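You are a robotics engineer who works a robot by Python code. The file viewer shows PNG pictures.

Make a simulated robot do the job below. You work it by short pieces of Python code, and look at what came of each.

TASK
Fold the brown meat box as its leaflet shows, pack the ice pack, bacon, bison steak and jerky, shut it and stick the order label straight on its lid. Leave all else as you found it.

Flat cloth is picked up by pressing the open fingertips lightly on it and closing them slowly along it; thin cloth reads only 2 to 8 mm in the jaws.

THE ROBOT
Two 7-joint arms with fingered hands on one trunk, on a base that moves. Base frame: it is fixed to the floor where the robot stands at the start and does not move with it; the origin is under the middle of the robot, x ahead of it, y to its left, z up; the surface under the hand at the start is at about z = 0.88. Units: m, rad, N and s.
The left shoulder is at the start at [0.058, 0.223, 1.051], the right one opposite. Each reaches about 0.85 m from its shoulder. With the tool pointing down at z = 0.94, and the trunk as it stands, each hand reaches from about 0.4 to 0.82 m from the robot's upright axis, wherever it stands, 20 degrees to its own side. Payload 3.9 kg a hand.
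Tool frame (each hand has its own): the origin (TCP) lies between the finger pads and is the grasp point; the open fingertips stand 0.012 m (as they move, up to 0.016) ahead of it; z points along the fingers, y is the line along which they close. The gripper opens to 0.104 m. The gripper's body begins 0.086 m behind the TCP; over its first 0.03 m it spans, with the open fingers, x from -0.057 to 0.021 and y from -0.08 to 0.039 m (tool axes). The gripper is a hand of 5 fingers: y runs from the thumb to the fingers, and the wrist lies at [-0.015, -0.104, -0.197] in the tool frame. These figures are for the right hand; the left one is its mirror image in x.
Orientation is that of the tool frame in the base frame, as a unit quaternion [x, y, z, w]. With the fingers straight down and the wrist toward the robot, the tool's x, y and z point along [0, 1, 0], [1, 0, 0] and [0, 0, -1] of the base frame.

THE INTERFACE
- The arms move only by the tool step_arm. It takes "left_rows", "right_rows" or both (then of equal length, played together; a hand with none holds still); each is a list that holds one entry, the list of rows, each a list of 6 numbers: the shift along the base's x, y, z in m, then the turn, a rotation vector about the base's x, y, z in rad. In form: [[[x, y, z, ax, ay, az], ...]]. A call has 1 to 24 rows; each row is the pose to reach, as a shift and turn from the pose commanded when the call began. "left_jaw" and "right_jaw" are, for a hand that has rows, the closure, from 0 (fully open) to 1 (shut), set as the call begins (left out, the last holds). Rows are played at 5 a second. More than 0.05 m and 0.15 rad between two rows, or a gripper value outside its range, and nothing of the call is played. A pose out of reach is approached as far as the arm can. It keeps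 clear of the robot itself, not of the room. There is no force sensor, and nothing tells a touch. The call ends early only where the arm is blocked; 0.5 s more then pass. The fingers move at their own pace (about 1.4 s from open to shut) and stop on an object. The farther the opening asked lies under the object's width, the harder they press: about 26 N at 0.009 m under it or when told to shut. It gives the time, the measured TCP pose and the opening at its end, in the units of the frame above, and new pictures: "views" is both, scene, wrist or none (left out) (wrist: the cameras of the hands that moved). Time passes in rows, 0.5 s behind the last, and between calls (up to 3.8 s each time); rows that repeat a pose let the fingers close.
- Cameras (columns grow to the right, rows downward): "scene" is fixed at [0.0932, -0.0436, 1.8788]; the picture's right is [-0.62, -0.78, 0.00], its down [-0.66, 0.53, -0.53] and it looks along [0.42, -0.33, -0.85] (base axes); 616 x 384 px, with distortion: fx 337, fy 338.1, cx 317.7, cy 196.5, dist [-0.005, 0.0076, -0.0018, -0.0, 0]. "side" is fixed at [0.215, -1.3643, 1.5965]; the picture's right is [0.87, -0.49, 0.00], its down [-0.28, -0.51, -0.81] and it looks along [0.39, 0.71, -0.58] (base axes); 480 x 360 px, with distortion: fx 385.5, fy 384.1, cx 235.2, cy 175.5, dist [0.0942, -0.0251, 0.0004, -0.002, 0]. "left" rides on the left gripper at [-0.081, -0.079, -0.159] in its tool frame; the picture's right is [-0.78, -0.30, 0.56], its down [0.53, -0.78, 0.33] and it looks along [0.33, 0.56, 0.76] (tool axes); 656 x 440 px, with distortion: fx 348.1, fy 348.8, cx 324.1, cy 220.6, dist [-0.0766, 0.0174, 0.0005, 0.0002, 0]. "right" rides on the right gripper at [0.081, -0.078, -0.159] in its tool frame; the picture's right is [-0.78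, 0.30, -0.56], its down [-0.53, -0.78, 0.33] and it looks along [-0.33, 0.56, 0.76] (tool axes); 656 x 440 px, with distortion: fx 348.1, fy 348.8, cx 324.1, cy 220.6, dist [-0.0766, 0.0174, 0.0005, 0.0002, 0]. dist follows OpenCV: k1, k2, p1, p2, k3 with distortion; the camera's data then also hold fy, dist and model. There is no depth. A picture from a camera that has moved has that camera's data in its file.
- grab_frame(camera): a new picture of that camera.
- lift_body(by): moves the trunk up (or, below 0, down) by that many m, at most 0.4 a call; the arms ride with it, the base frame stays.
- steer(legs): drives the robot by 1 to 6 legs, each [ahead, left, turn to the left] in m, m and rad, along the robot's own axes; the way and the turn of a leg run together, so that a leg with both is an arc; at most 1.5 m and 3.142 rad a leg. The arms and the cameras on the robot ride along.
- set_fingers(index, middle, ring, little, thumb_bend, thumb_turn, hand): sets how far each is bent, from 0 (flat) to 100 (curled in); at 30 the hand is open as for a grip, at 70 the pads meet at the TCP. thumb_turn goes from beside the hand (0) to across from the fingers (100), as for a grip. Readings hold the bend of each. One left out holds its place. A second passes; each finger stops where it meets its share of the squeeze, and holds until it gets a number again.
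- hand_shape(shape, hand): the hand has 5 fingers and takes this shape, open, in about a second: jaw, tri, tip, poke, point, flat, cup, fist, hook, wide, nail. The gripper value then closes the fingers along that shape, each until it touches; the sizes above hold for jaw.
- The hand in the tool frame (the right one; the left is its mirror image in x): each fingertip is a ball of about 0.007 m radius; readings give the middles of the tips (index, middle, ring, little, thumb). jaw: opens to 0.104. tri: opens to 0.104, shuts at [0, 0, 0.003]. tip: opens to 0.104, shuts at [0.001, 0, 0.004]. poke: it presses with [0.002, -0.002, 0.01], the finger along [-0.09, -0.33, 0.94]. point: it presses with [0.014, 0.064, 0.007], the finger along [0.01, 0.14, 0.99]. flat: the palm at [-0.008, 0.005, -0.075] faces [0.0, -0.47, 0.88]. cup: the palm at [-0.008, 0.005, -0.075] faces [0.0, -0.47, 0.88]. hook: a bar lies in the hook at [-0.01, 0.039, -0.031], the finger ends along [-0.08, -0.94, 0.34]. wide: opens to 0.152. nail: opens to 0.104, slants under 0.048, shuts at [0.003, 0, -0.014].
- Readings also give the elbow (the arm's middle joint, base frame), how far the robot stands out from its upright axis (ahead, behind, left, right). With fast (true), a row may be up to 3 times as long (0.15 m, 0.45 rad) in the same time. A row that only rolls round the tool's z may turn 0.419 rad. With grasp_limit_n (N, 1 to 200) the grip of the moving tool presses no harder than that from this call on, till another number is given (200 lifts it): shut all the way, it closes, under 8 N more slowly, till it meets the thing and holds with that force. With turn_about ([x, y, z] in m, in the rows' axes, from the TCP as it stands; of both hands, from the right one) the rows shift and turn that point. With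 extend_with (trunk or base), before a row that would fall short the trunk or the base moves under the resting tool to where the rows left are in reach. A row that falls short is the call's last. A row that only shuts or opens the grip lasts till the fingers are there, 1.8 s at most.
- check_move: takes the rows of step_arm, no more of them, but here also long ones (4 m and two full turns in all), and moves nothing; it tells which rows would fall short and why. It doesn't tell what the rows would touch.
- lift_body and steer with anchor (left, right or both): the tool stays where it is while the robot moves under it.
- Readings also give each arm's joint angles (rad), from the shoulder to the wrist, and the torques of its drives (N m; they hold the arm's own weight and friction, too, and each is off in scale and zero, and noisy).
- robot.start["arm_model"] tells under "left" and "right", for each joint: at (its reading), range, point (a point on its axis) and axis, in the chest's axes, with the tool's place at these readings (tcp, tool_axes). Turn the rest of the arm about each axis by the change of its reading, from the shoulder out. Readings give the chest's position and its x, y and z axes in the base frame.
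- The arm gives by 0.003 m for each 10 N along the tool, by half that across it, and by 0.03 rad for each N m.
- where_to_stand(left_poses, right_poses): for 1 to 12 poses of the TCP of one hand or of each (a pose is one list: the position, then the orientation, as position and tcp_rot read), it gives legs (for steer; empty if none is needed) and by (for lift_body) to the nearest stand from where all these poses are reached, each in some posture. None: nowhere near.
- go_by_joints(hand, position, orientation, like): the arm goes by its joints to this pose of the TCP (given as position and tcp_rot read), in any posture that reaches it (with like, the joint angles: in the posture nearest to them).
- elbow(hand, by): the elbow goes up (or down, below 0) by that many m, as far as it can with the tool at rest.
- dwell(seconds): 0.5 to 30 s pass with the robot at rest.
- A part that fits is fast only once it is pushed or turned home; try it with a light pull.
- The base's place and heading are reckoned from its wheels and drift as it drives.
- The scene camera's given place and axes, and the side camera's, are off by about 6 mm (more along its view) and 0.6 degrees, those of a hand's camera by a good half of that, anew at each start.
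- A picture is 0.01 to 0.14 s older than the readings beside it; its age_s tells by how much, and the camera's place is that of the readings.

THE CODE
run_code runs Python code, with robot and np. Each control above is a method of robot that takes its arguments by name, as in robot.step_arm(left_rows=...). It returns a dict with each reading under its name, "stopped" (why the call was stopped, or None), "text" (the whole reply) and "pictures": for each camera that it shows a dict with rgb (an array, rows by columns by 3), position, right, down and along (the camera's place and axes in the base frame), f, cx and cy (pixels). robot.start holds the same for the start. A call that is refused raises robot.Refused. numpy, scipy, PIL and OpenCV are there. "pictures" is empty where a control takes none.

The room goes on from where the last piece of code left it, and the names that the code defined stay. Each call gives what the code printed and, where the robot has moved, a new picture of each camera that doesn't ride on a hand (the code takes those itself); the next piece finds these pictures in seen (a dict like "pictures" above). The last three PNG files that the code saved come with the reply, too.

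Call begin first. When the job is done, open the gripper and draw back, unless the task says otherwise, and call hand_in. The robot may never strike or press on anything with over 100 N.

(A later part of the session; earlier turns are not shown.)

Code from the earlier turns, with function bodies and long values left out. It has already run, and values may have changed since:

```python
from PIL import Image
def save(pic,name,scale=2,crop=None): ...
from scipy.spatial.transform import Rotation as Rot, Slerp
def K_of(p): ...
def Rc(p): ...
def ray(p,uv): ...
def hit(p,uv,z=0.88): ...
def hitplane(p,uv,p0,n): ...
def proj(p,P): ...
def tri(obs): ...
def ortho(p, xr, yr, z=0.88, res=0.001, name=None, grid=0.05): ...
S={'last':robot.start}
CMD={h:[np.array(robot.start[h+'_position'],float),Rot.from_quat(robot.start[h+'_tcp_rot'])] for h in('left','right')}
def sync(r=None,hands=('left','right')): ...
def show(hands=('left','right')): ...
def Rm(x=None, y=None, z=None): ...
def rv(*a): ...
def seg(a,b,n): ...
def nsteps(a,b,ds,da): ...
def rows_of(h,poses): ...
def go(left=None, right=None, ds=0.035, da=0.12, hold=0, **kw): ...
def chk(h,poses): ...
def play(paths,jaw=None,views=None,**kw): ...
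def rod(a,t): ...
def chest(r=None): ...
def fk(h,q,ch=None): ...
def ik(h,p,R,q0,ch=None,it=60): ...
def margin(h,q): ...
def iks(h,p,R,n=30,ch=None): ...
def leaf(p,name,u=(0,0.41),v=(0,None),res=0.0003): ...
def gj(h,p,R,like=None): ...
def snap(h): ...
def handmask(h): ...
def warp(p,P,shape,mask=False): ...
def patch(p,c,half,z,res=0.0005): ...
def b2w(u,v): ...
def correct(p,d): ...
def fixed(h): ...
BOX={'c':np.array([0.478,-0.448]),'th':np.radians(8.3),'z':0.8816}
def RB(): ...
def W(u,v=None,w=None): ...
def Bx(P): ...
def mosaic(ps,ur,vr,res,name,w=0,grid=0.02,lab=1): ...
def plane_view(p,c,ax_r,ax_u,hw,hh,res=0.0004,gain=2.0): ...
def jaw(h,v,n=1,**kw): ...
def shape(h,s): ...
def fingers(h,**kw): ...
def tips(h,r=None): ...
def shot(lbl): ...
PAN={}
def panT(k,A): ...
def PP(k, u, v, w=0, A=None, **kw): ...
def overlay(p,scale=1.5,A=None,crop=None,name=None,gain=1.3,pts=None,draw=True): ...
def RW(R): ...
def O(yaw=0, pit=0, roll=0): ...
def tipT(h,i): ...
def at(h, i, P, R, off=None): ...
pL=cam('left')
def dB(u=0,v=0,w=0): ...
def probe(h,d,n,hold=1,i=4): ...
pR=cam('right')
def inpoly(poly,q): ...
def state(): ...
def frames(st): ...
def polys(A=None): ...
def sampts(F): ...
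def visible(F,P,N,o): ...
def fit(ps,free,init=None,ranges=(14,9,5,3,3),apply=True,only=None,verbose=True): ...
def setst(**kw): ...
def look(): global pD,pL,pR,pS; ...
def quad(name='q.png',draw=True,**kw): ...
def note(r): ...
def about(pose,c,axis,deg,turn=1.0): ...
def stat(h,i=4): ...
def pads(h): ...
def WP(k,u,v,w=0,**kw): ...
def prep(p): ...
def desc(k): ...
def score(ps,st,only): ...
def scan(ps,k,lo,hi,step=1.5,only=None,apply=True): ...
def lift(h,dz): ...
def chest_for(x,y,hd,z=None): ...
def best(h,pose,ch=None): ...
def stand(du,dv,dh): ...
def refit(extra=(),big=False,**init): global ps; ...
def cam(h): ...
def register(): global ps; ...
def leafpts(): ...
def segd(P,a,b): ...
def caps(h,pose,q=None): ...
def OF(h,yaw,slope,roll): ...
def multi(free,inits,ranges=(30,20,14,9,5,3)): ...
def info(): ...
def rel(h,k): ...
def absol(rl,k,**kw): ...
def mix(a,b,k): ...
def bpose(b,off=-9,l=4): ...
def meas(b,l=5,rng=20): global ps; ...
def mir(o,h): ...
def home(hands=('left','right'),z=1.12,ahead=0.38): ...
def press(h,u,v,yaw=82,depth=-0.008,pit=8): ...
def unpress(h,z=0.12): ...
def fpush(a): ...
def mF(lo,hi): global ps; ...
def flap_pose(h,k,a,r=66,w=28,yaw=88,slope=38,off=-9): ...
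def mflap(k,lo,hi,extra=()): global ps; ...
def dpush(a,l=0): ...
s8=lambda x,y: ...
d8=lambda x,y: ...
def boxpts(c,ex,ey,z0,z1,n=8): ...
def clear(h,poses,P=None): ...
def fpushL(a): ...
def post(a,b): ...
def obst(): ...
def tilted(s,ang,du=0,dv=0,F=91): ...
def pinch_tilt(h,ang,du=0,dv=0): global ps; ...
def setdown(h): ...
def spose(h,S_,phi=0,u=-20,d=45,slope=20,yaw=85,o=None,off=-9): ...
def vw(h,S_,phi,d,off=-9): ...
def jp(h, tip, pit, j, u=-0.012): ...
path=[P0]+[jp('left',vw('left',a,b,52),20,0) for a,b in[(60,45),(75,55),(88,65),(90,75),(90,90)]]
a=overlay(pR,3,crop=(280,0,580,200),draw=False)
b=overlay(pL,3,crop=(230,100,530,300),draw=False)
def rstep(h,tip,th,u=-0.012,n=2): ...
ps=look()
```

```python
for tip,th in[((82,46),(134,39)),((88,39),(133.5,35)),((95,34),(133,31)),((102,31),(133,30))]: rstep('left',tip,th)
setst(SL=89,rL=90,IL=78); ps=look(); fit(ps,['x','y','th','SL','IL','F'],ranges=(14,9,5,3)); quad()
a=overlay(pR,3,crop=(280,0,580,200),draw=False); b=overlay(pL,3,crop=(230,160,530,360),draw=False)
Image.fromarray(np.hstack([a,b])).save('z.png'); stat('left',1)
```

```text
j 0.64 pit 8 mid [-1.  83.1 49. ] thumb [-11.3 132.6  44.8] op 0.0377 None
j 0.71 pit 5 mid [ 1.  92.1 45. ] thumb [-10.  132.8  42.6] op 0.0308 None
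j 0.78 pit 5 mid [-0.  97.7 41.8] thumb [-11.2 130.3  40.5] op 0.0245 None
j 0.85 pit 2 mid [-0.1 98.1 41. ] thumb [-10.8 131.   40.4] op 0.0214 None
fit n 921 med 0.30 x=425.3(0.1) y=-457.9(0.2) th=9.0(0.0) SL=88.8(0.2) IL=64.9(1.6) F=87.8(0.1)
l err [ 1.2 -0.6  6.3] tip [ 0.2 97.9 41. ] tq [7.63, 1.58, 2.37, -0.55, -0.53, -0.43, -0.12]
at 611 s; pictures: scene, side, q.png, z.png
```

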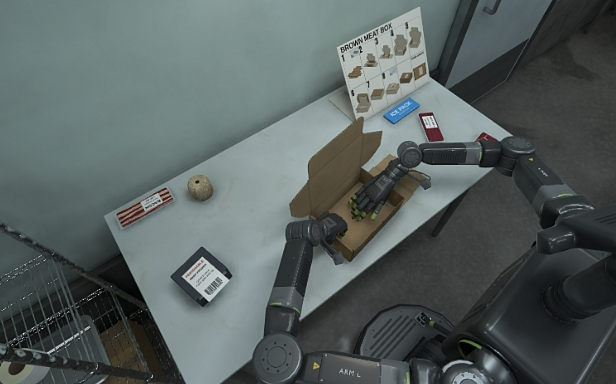

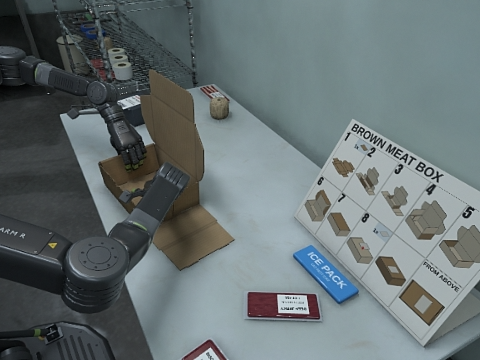

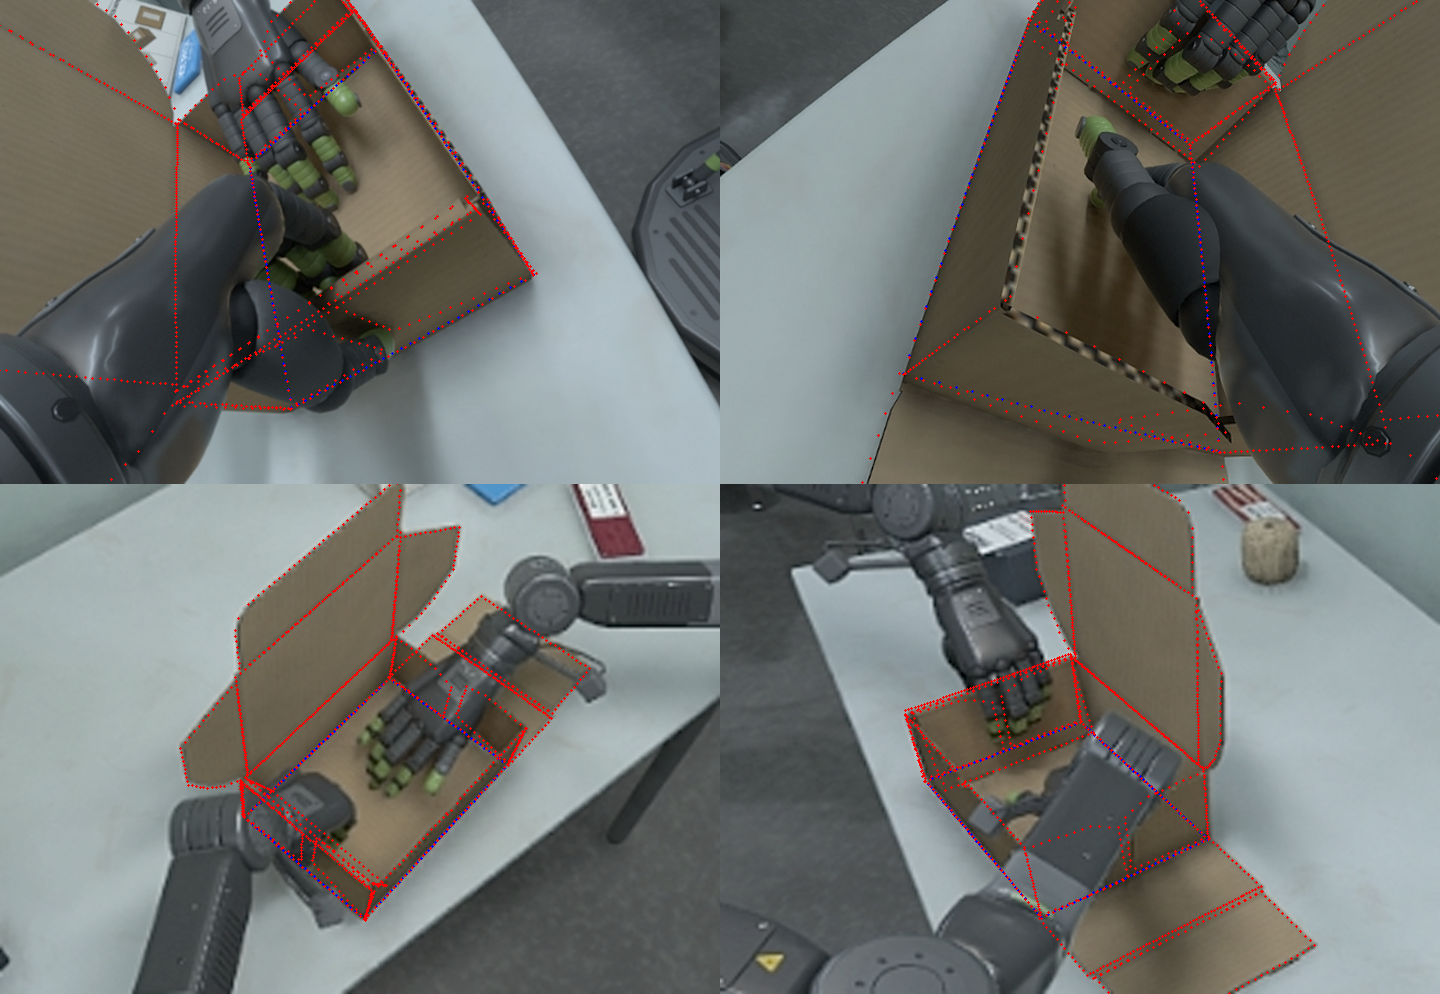

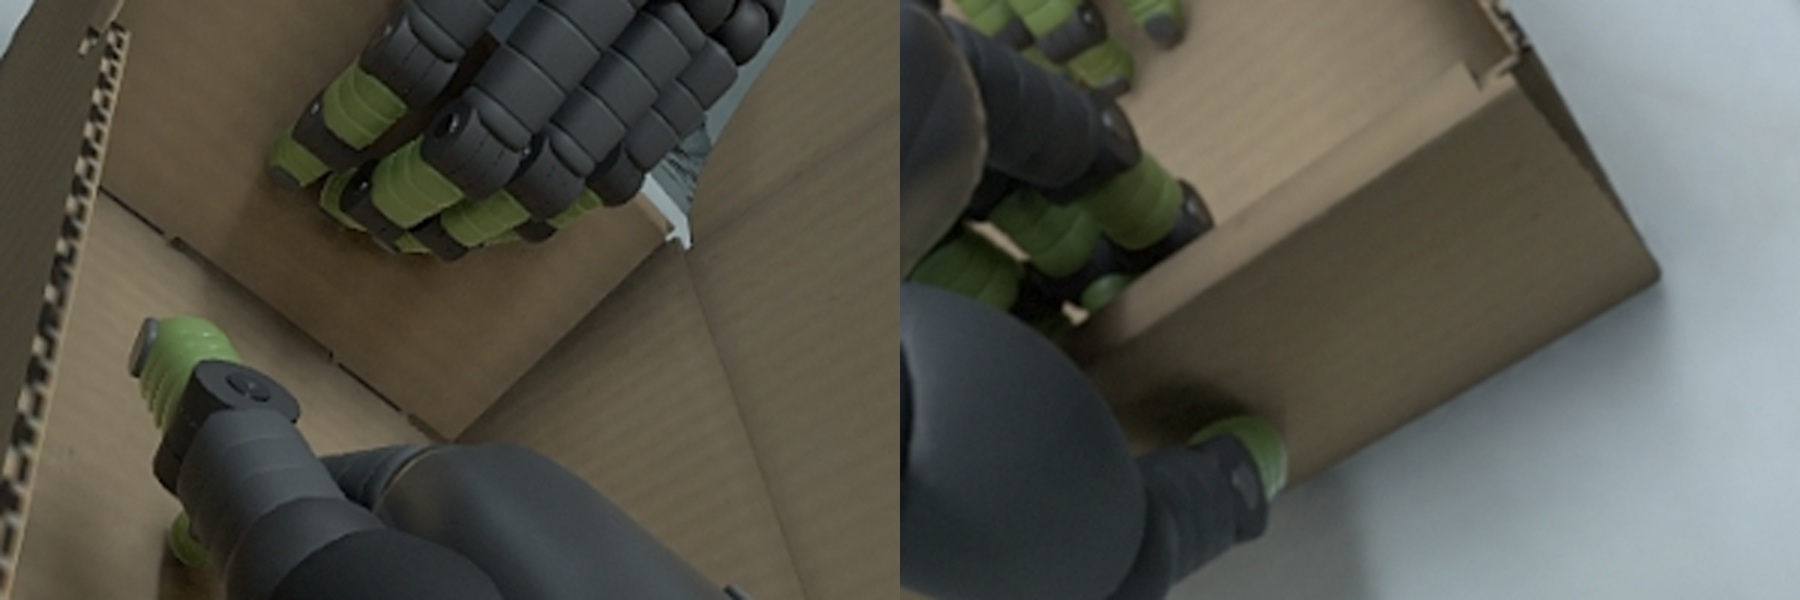

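```python
go(left=(CMD['left'][0]+[0,0,0.006],None),ds=0.003,hold=1); stat('left',1)
def tipsl(h):
    t=Bx(tips(h))*1000; print('idx',t[0].round(1),'mid',t[1].round(1),'ring',t[2].round(1),'thumb',t[4].round(1),'op',S['last'][h+'_opening'])
tipsl('left')
play({'left':[[CMD['left'][0]+dB(0,0.003,0),CMD['left'][1]]]*3},jaw={'left':0.93}); stat('left',1); tipsl('left')
ps=look()
a=overlay(pR,3,crop=(280,0,580,200),draw=False); b=overlay(pL,3,crop=(230,160,530,360),draw=False)
Image.fromarray(np.hstack([a,b])).save('z.png')
```

```text
l err [ 2.  -0.2 -0.1] tip [ 1.  98.3 40.3] tq [10.57, 0.04, 4.85, -0.15, 0.13, 0.1, 0.05]
idx [-15.7  99.8  39. ] mid [ 1.  98.3 40.3] ring [17.7 99.6 42.6] thumb [ -9.8 131.2  40.1] op 0.0213
l err [ 2.2 -2.8 -0.1] tip [ 1.1 98.6 40.4] tq [10.29, 2.11, 4.64, -0.78, -0.06, -0.48, -0.09]
idx [-14.7  98.9  39.5] mid [ 1.1 98.6 40.4] ring [ 17.9 100.3  43.1] thumb [-10.1 131.8  39.3] op 0.0188
at 614 s; pictures: scene, side, z.png
```

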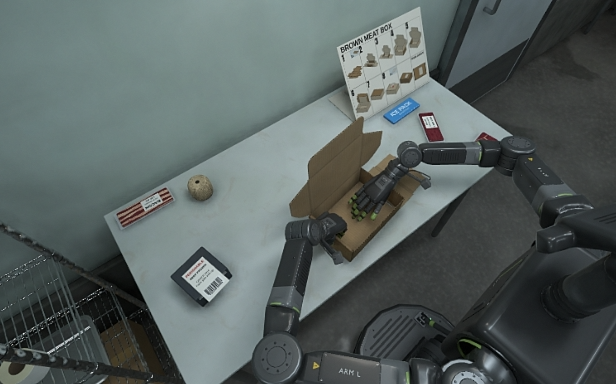

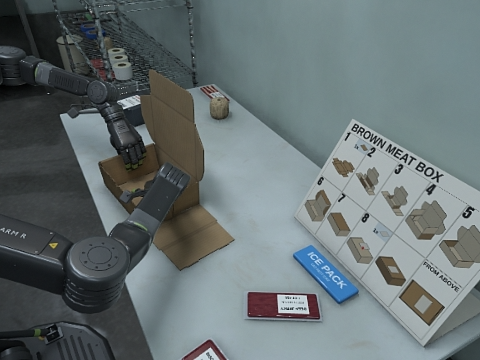

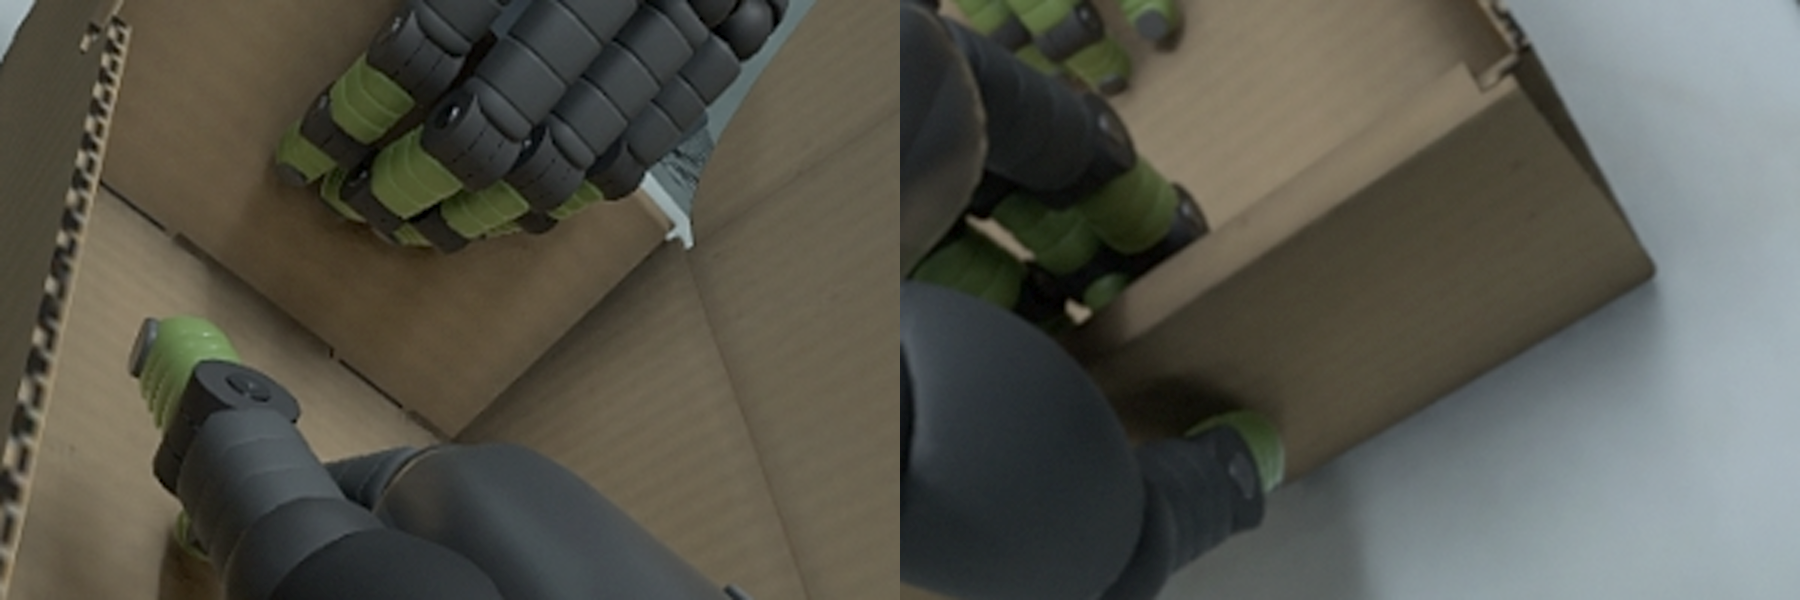

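```python
a=overlay(pR,8,crop=(300,40,460,160),draw=False); a=np.clip(a.astype(float)*1.7,0,255).astype(np.uint8)
Image.fromarray(a).save('z.png')
for px in[(170,238),(330,355),(405,415),(450,440),(105,188),(165,232),(332,352),(400,408)]:
    uv=(280+px[0]/3,px[1]/3)
    print(px,[ (Bx(hit(pR,uv,BOX['z']+z))*1000).round(1).tolist() for z in(0.001,0.004)])
for px in[(320,310),(403,368),(115,150),(180,197)]:
    uv=(280+px[0]/3,px[1]/3); print('slot',(Bx(hit(pR,uv,BOX['z']+0.001))*1000).round(1))
```

```text
(170, 238) [[-29.3, 95.5, 1.0], [-31.1, 90.1, 4.0]]
(330, 355) [[31.3, 97.1, 1.0], [28.1, 91.6, 4.0]]
(405, 415) [[64.0, 95.8, 1.0], [60.1, 90.4, 4.0]]
(450, 440) [[85.8, 100.7, 1.0], [81.5, 95.2, 4.0]]
(105, 188) [[-51.2, 96.3, 1.0], [-52.6, 90.8, 4.0]]
(165, 232) [[-31.1, 96.5, 1.0], [-32.9, 91.1, 4.0]]
(332, 352) [[32.2, 99.2, 1.0], [29.0, 93.7, 4.0]]
(400, 408) [[61.8, 97.4, 1.0], [58.0, 91.9, 4.0]]
slot [ 27.3 115.2   1. ]
slot [ 64.9 119.    1. ]
slot [-50.7 116.1   1. ]
slot [-27.9 117.4   1. ]
at 614 s; pictures: z.png
```

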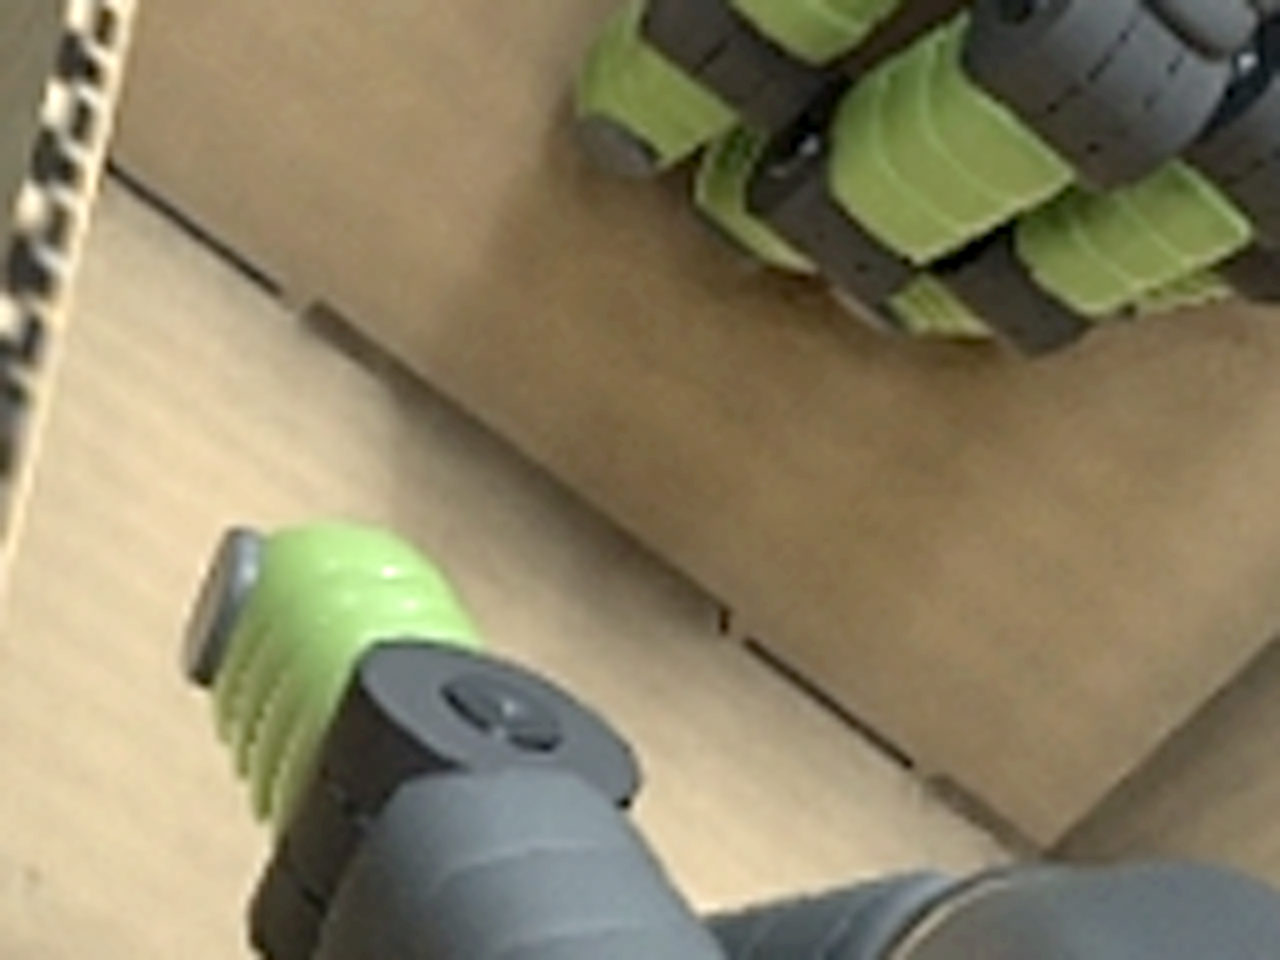

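```python
def rot_about(h,P,Rw):
    p,R=CMD[h]; return (P+Rw.apply(p-P),Rw*R)
def ru(deg): return Rot.from_rotvec(dB(1,0,0)*np.radians(deg))
def zz(name='z.png'):
    global ps
    ps=look()
    a=overlay(pR,3,crop=(280,0,580,200),draw=False); b=overlay(pL,3,crop=(230,160,530,360),draw=False)
    Image.fromarray(np.hstack([a,b])).save(name)
jaw('left',1.0,n=2); tipsl('left')
for k in range(2):
    th=tips('left')[4]
    go(left=rot_about('left',th,ru(-4)),da=0.02,hold=1); stat('left',1); tipsl('left')
zz()
```

```text
idx [-14.7  99.   39.5] mid [ 1.2 98.7 40.4] ring [ 18.  100.4  43.1] thumb [-10.1 131.9  39.3] op 0.0187
l err [ 1.1 -1.7 -0.3] tip [  1.  101.4  42. ] tq [10.05, 2.01, 4.78, -0.05, -0.05, -0.19, 0.04]
idx [-15.8 100.2  41.3] mid [  1.  101.4  42. ] ring [ 16.3 102.1  45.1] thumb [-10.4 130.7  39.3] op 0.0182
l err [ 0.7  0.1 -1.6] tip [  0.5 103.9  42.8] tq [10.31, 2.04, 5.0, -0.09, 0.29, 0.28, 0.11]
idx [-16.4 105.1  40.6] mid [  0.5 103.9  42.8] ring [ 15.5 105.   45.5] thumb [-11.2 132.7  38.8] op 0.0176
at 618 s; pictures: scene, side, z.png
```

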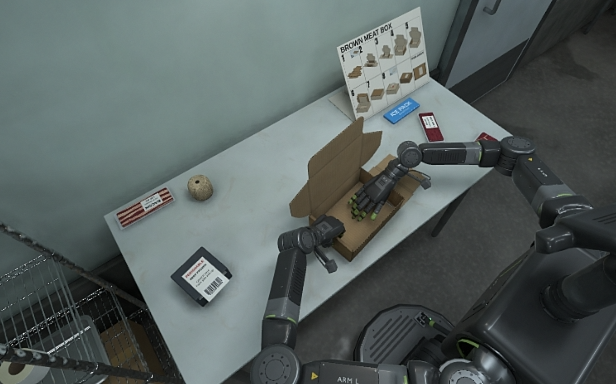

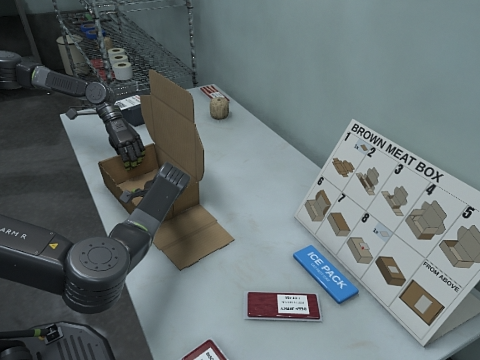

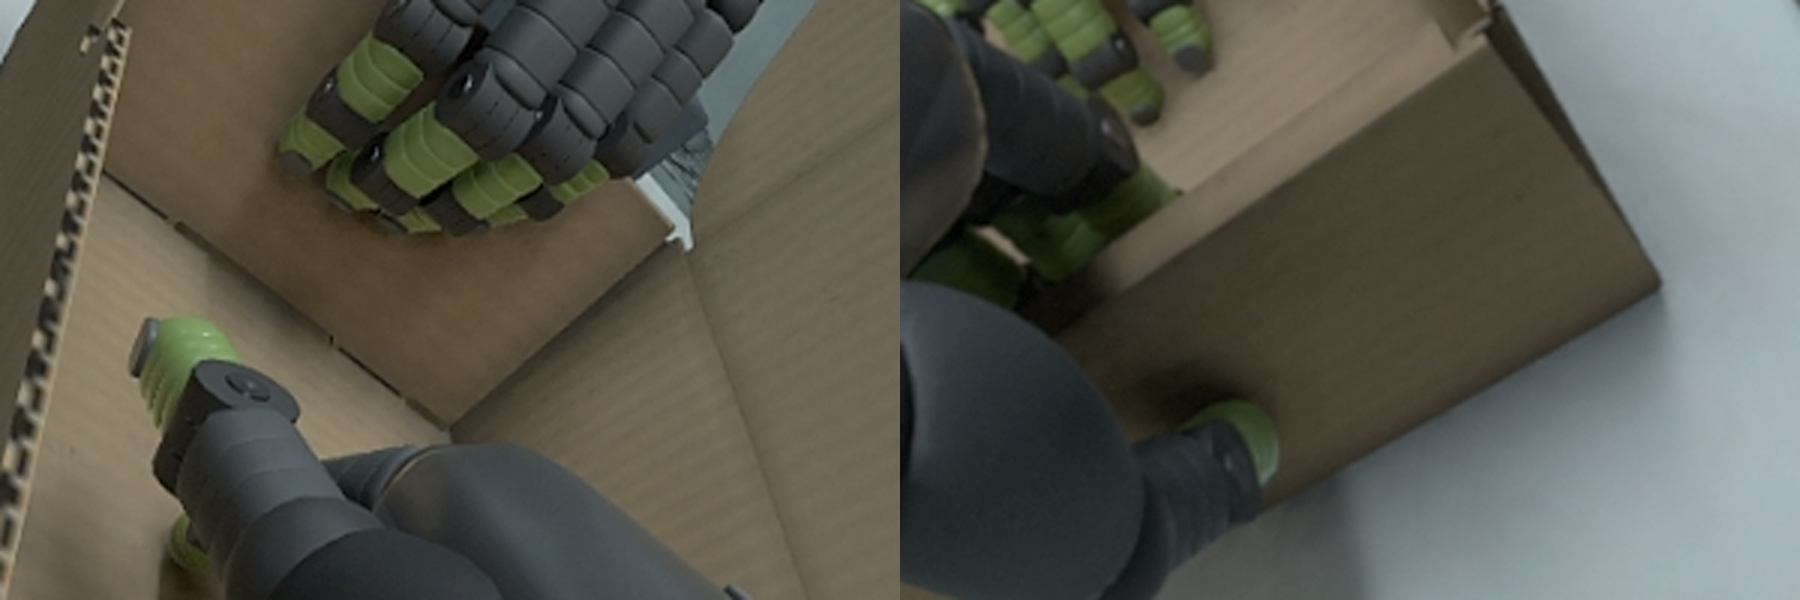

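```python
for k in range(2):
    th=tips('left')[4]
    p,R=rot_about('left',th,ru(-4))
    go(left=(p+dB(0,0.001,0),R),da=0.02,hold=1); stat('left',1); tipsl('left')
zz()
```

```text
l err [-0.2 -2.1 -2.5] tip [ -1.1 104.3  42.6] tq [11.26, 2.88, 5.74, 0.01, 0.44, 0.45, 0.1]
idx [-17.3 105.6  41.9] mid [ -1.1 104.3  42.6] ring [ 14.4 105.6  47.5] thumb [-12.  131.7  38. ] op 0.0163
l err [ 1.3  0.2 -4.2] tip [  1.4 111.9  43.1] tq [11.1, 2.52, 6.08, 0.21, 0.72, 0.4, 0.14]
idx [-16.7 111.1  42. ] mid [  1.4 111.9  43.1] ring [ 17.2 111.2  46.2] thumb [-10.3 133.1  37.4] op 0.0138
at 621 s; pictures: scene, side, z.png
```

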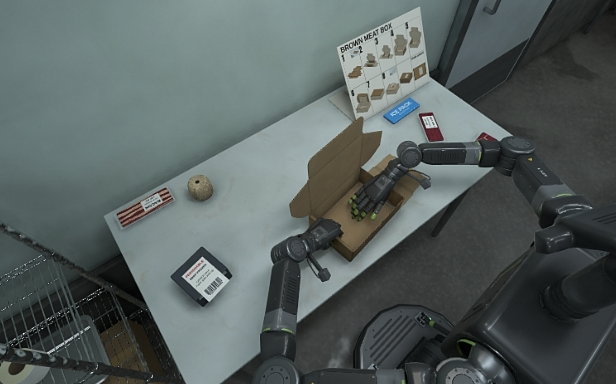

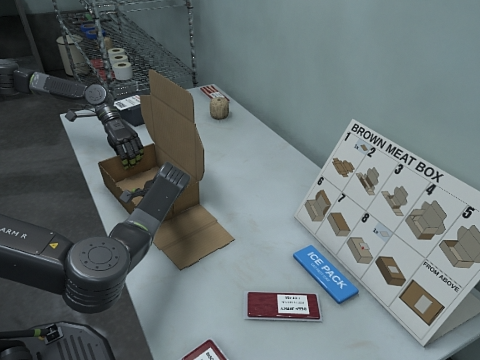

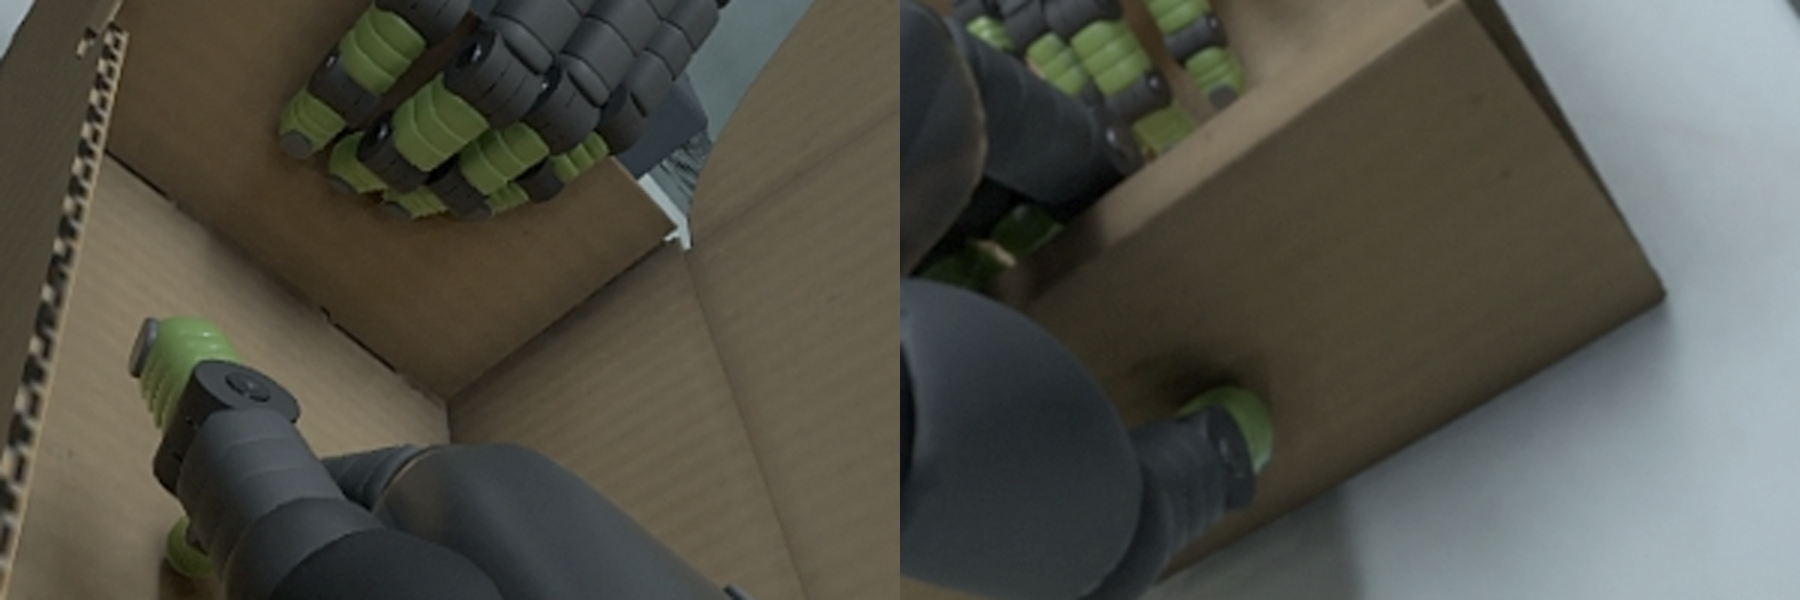

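```python
def ztab(name='z.png',crop=(300,30,460,150)):
    global ps
    ps=look(); a=overlay(pR,7,crop=crop,draw=False); a=np.clip(a.astype(float)*1.8,0,255).astype(np.uint8); Image.fromarray(a).save(name)
ztab('z0.png')
th=tips('left')[4]
p,R=rot_about('left',th,ru(-2))
go(left=(p+dB(0,0.002,-0.002),R),da=0.02,hold=2); stat('left',1); tipsl('left')
ztab()
```

```text
l err [ 0.9 -1.2 -1.6] tip [ -0.5 113.8  44.6] tq [10.54, 4.58, 5.39, 0.46, 0.43, -0.02, 0.11]
idx [-17.9 114.   42.2] mid [ -0.5 113.8  44.6] ring [ 15.5 113.8  47.5] thumb [-10.6 133.   38.7] op 0.0102
at 622 s; pictures: scene, side, z0.png, z.png
```

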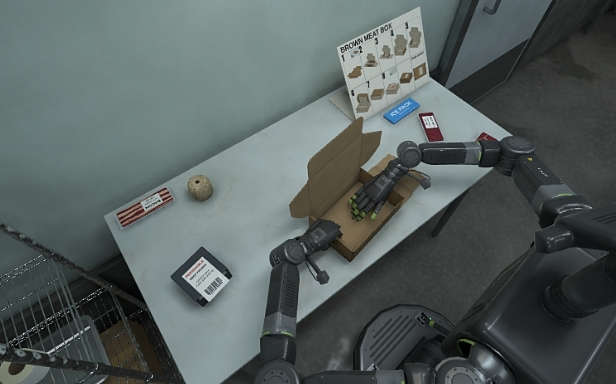

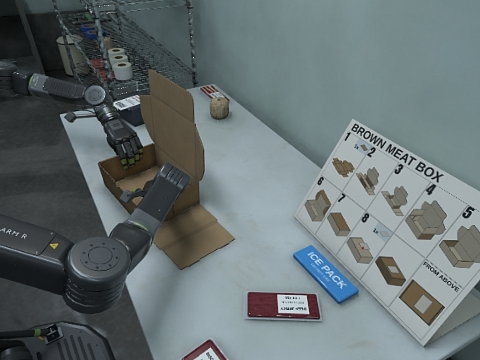

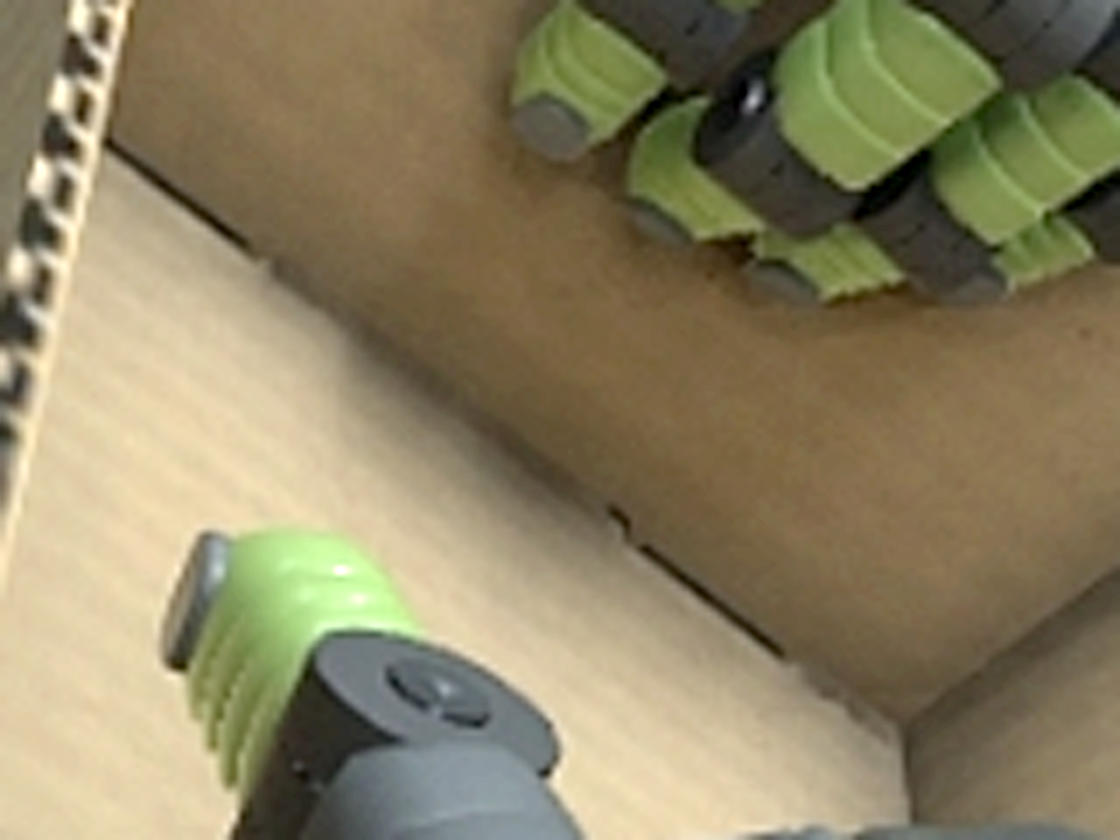

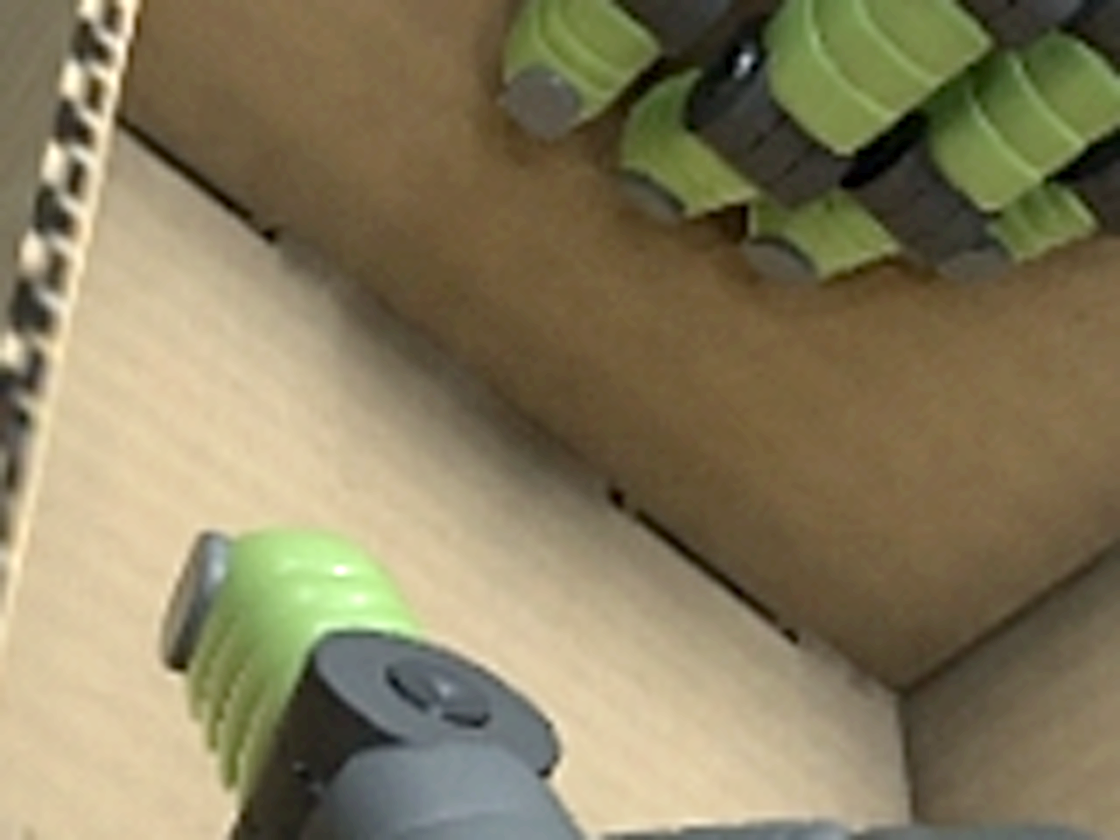

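```python
for k in range(3):
    th=tips('left')[4]
    p,R=rot_about('left',th,ru(4))
    go(left=(p+dB(0,0.0003,-0.0005),R),da=0.02,hold=1); stat('left',1); tipsl('left')
    if k==0: ztab('z0.png')
ztab()
```

```text
l err [ 1.1 -1.  -0.3] tip [ -0.4 112.4  42.3] tq [10.27, 3.07, 4.92, -0.18, 0.21, -0.11, 0.02]
idx [-17.7 114.2  41.7] mid [ -0.4 112.4  42.3] ring [ 15.8 113.7  47.1] thumb [-10.7 132.7  38.3] op 0.009
l err [ 1.2 -1.3  0.6] tip [ -0.3 112.7  42.4] tq [9.47, 3.26, 3.85, -0.21, -0.21, -0.2, 0.02]
idx [-17.6 113.9  40.9] mid [ -0.3 112.7  42.4] ring [ 16.2 113.1  46. ] thumb [-10.6 132.6  38.7] op 0.0088
l err [ 1.3 -1.7  1.7] tip [ -0.5 113.8  41.9] tq [10.3, 3.75, 3.76, -1.01, -0.39, -0.36, 0.04]
idx [-17.5 113.7  40.3] mid [ -0.5 113.8  41.9] ring [ 16.3 112.6  45.4] thumb [-11.3 132.9  38.9] op 0.0084
at 627 s; pictures: scene, side, z0.png, z.png
```

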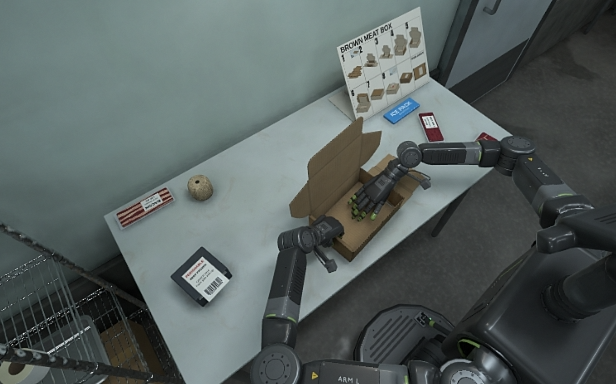

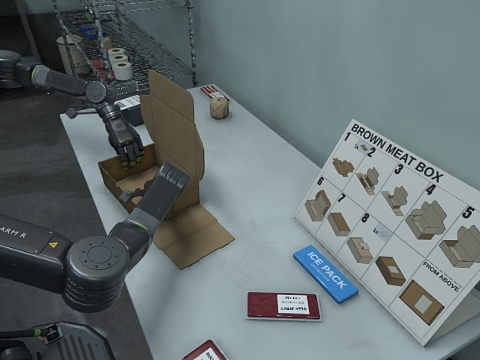

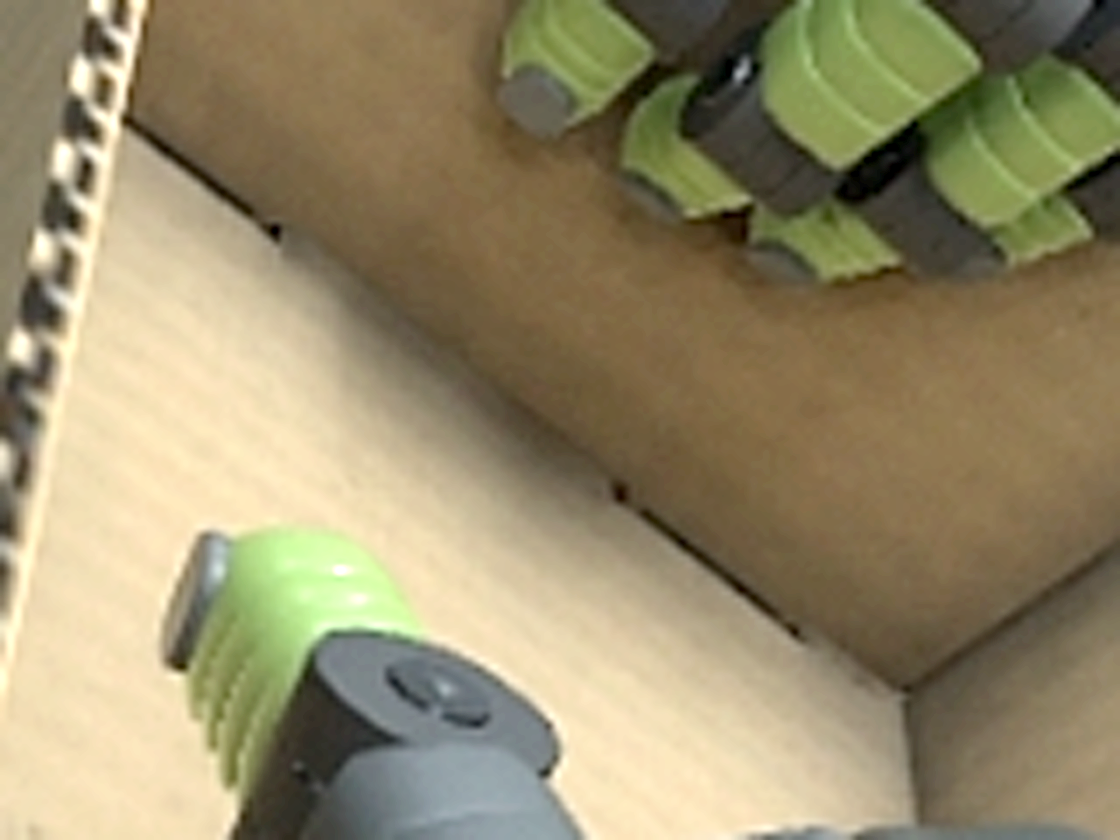

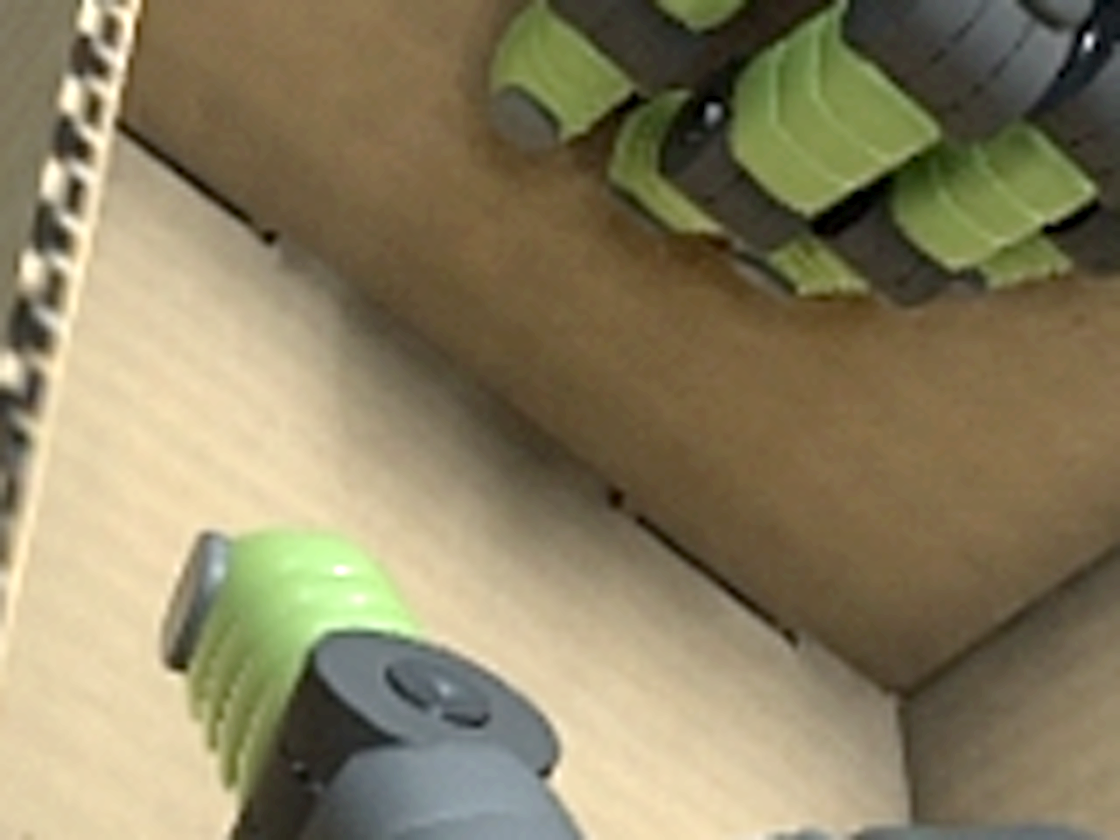

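```python
jaw('left',0.72,n=3); stat('left',1); tipsl('left')
robot.dwell(seconds=1.0)
ztab(); setst(SL=90,rL=90,IL=90); fit(ps,['x','y','th','SL','F','B'],ranges=(9,5,3)); quad()
```

```text
l err [ 1.4  0.5 -1.1] tip [  0.9 103.8  39. ] tq [11.16, 0.62, 5.57, 0.36, 0.41, 0.77, -0.05]
idx [-16.2 103.9  38.5] mid [  0.9 103.8  39. ] ring [ 17.  104.6  42.7] thumb [-10.4 148.   33.3] op 0.0284
fit n 996 med 0.30 x=426.1(0.1) y=-459.1(0.2) th=9.0(0.0) SL=88.0(0.2) F=88.1(0.1) B=89.1(0.1)
at 630 s; pictures: scene, side, z.png, q.png
```

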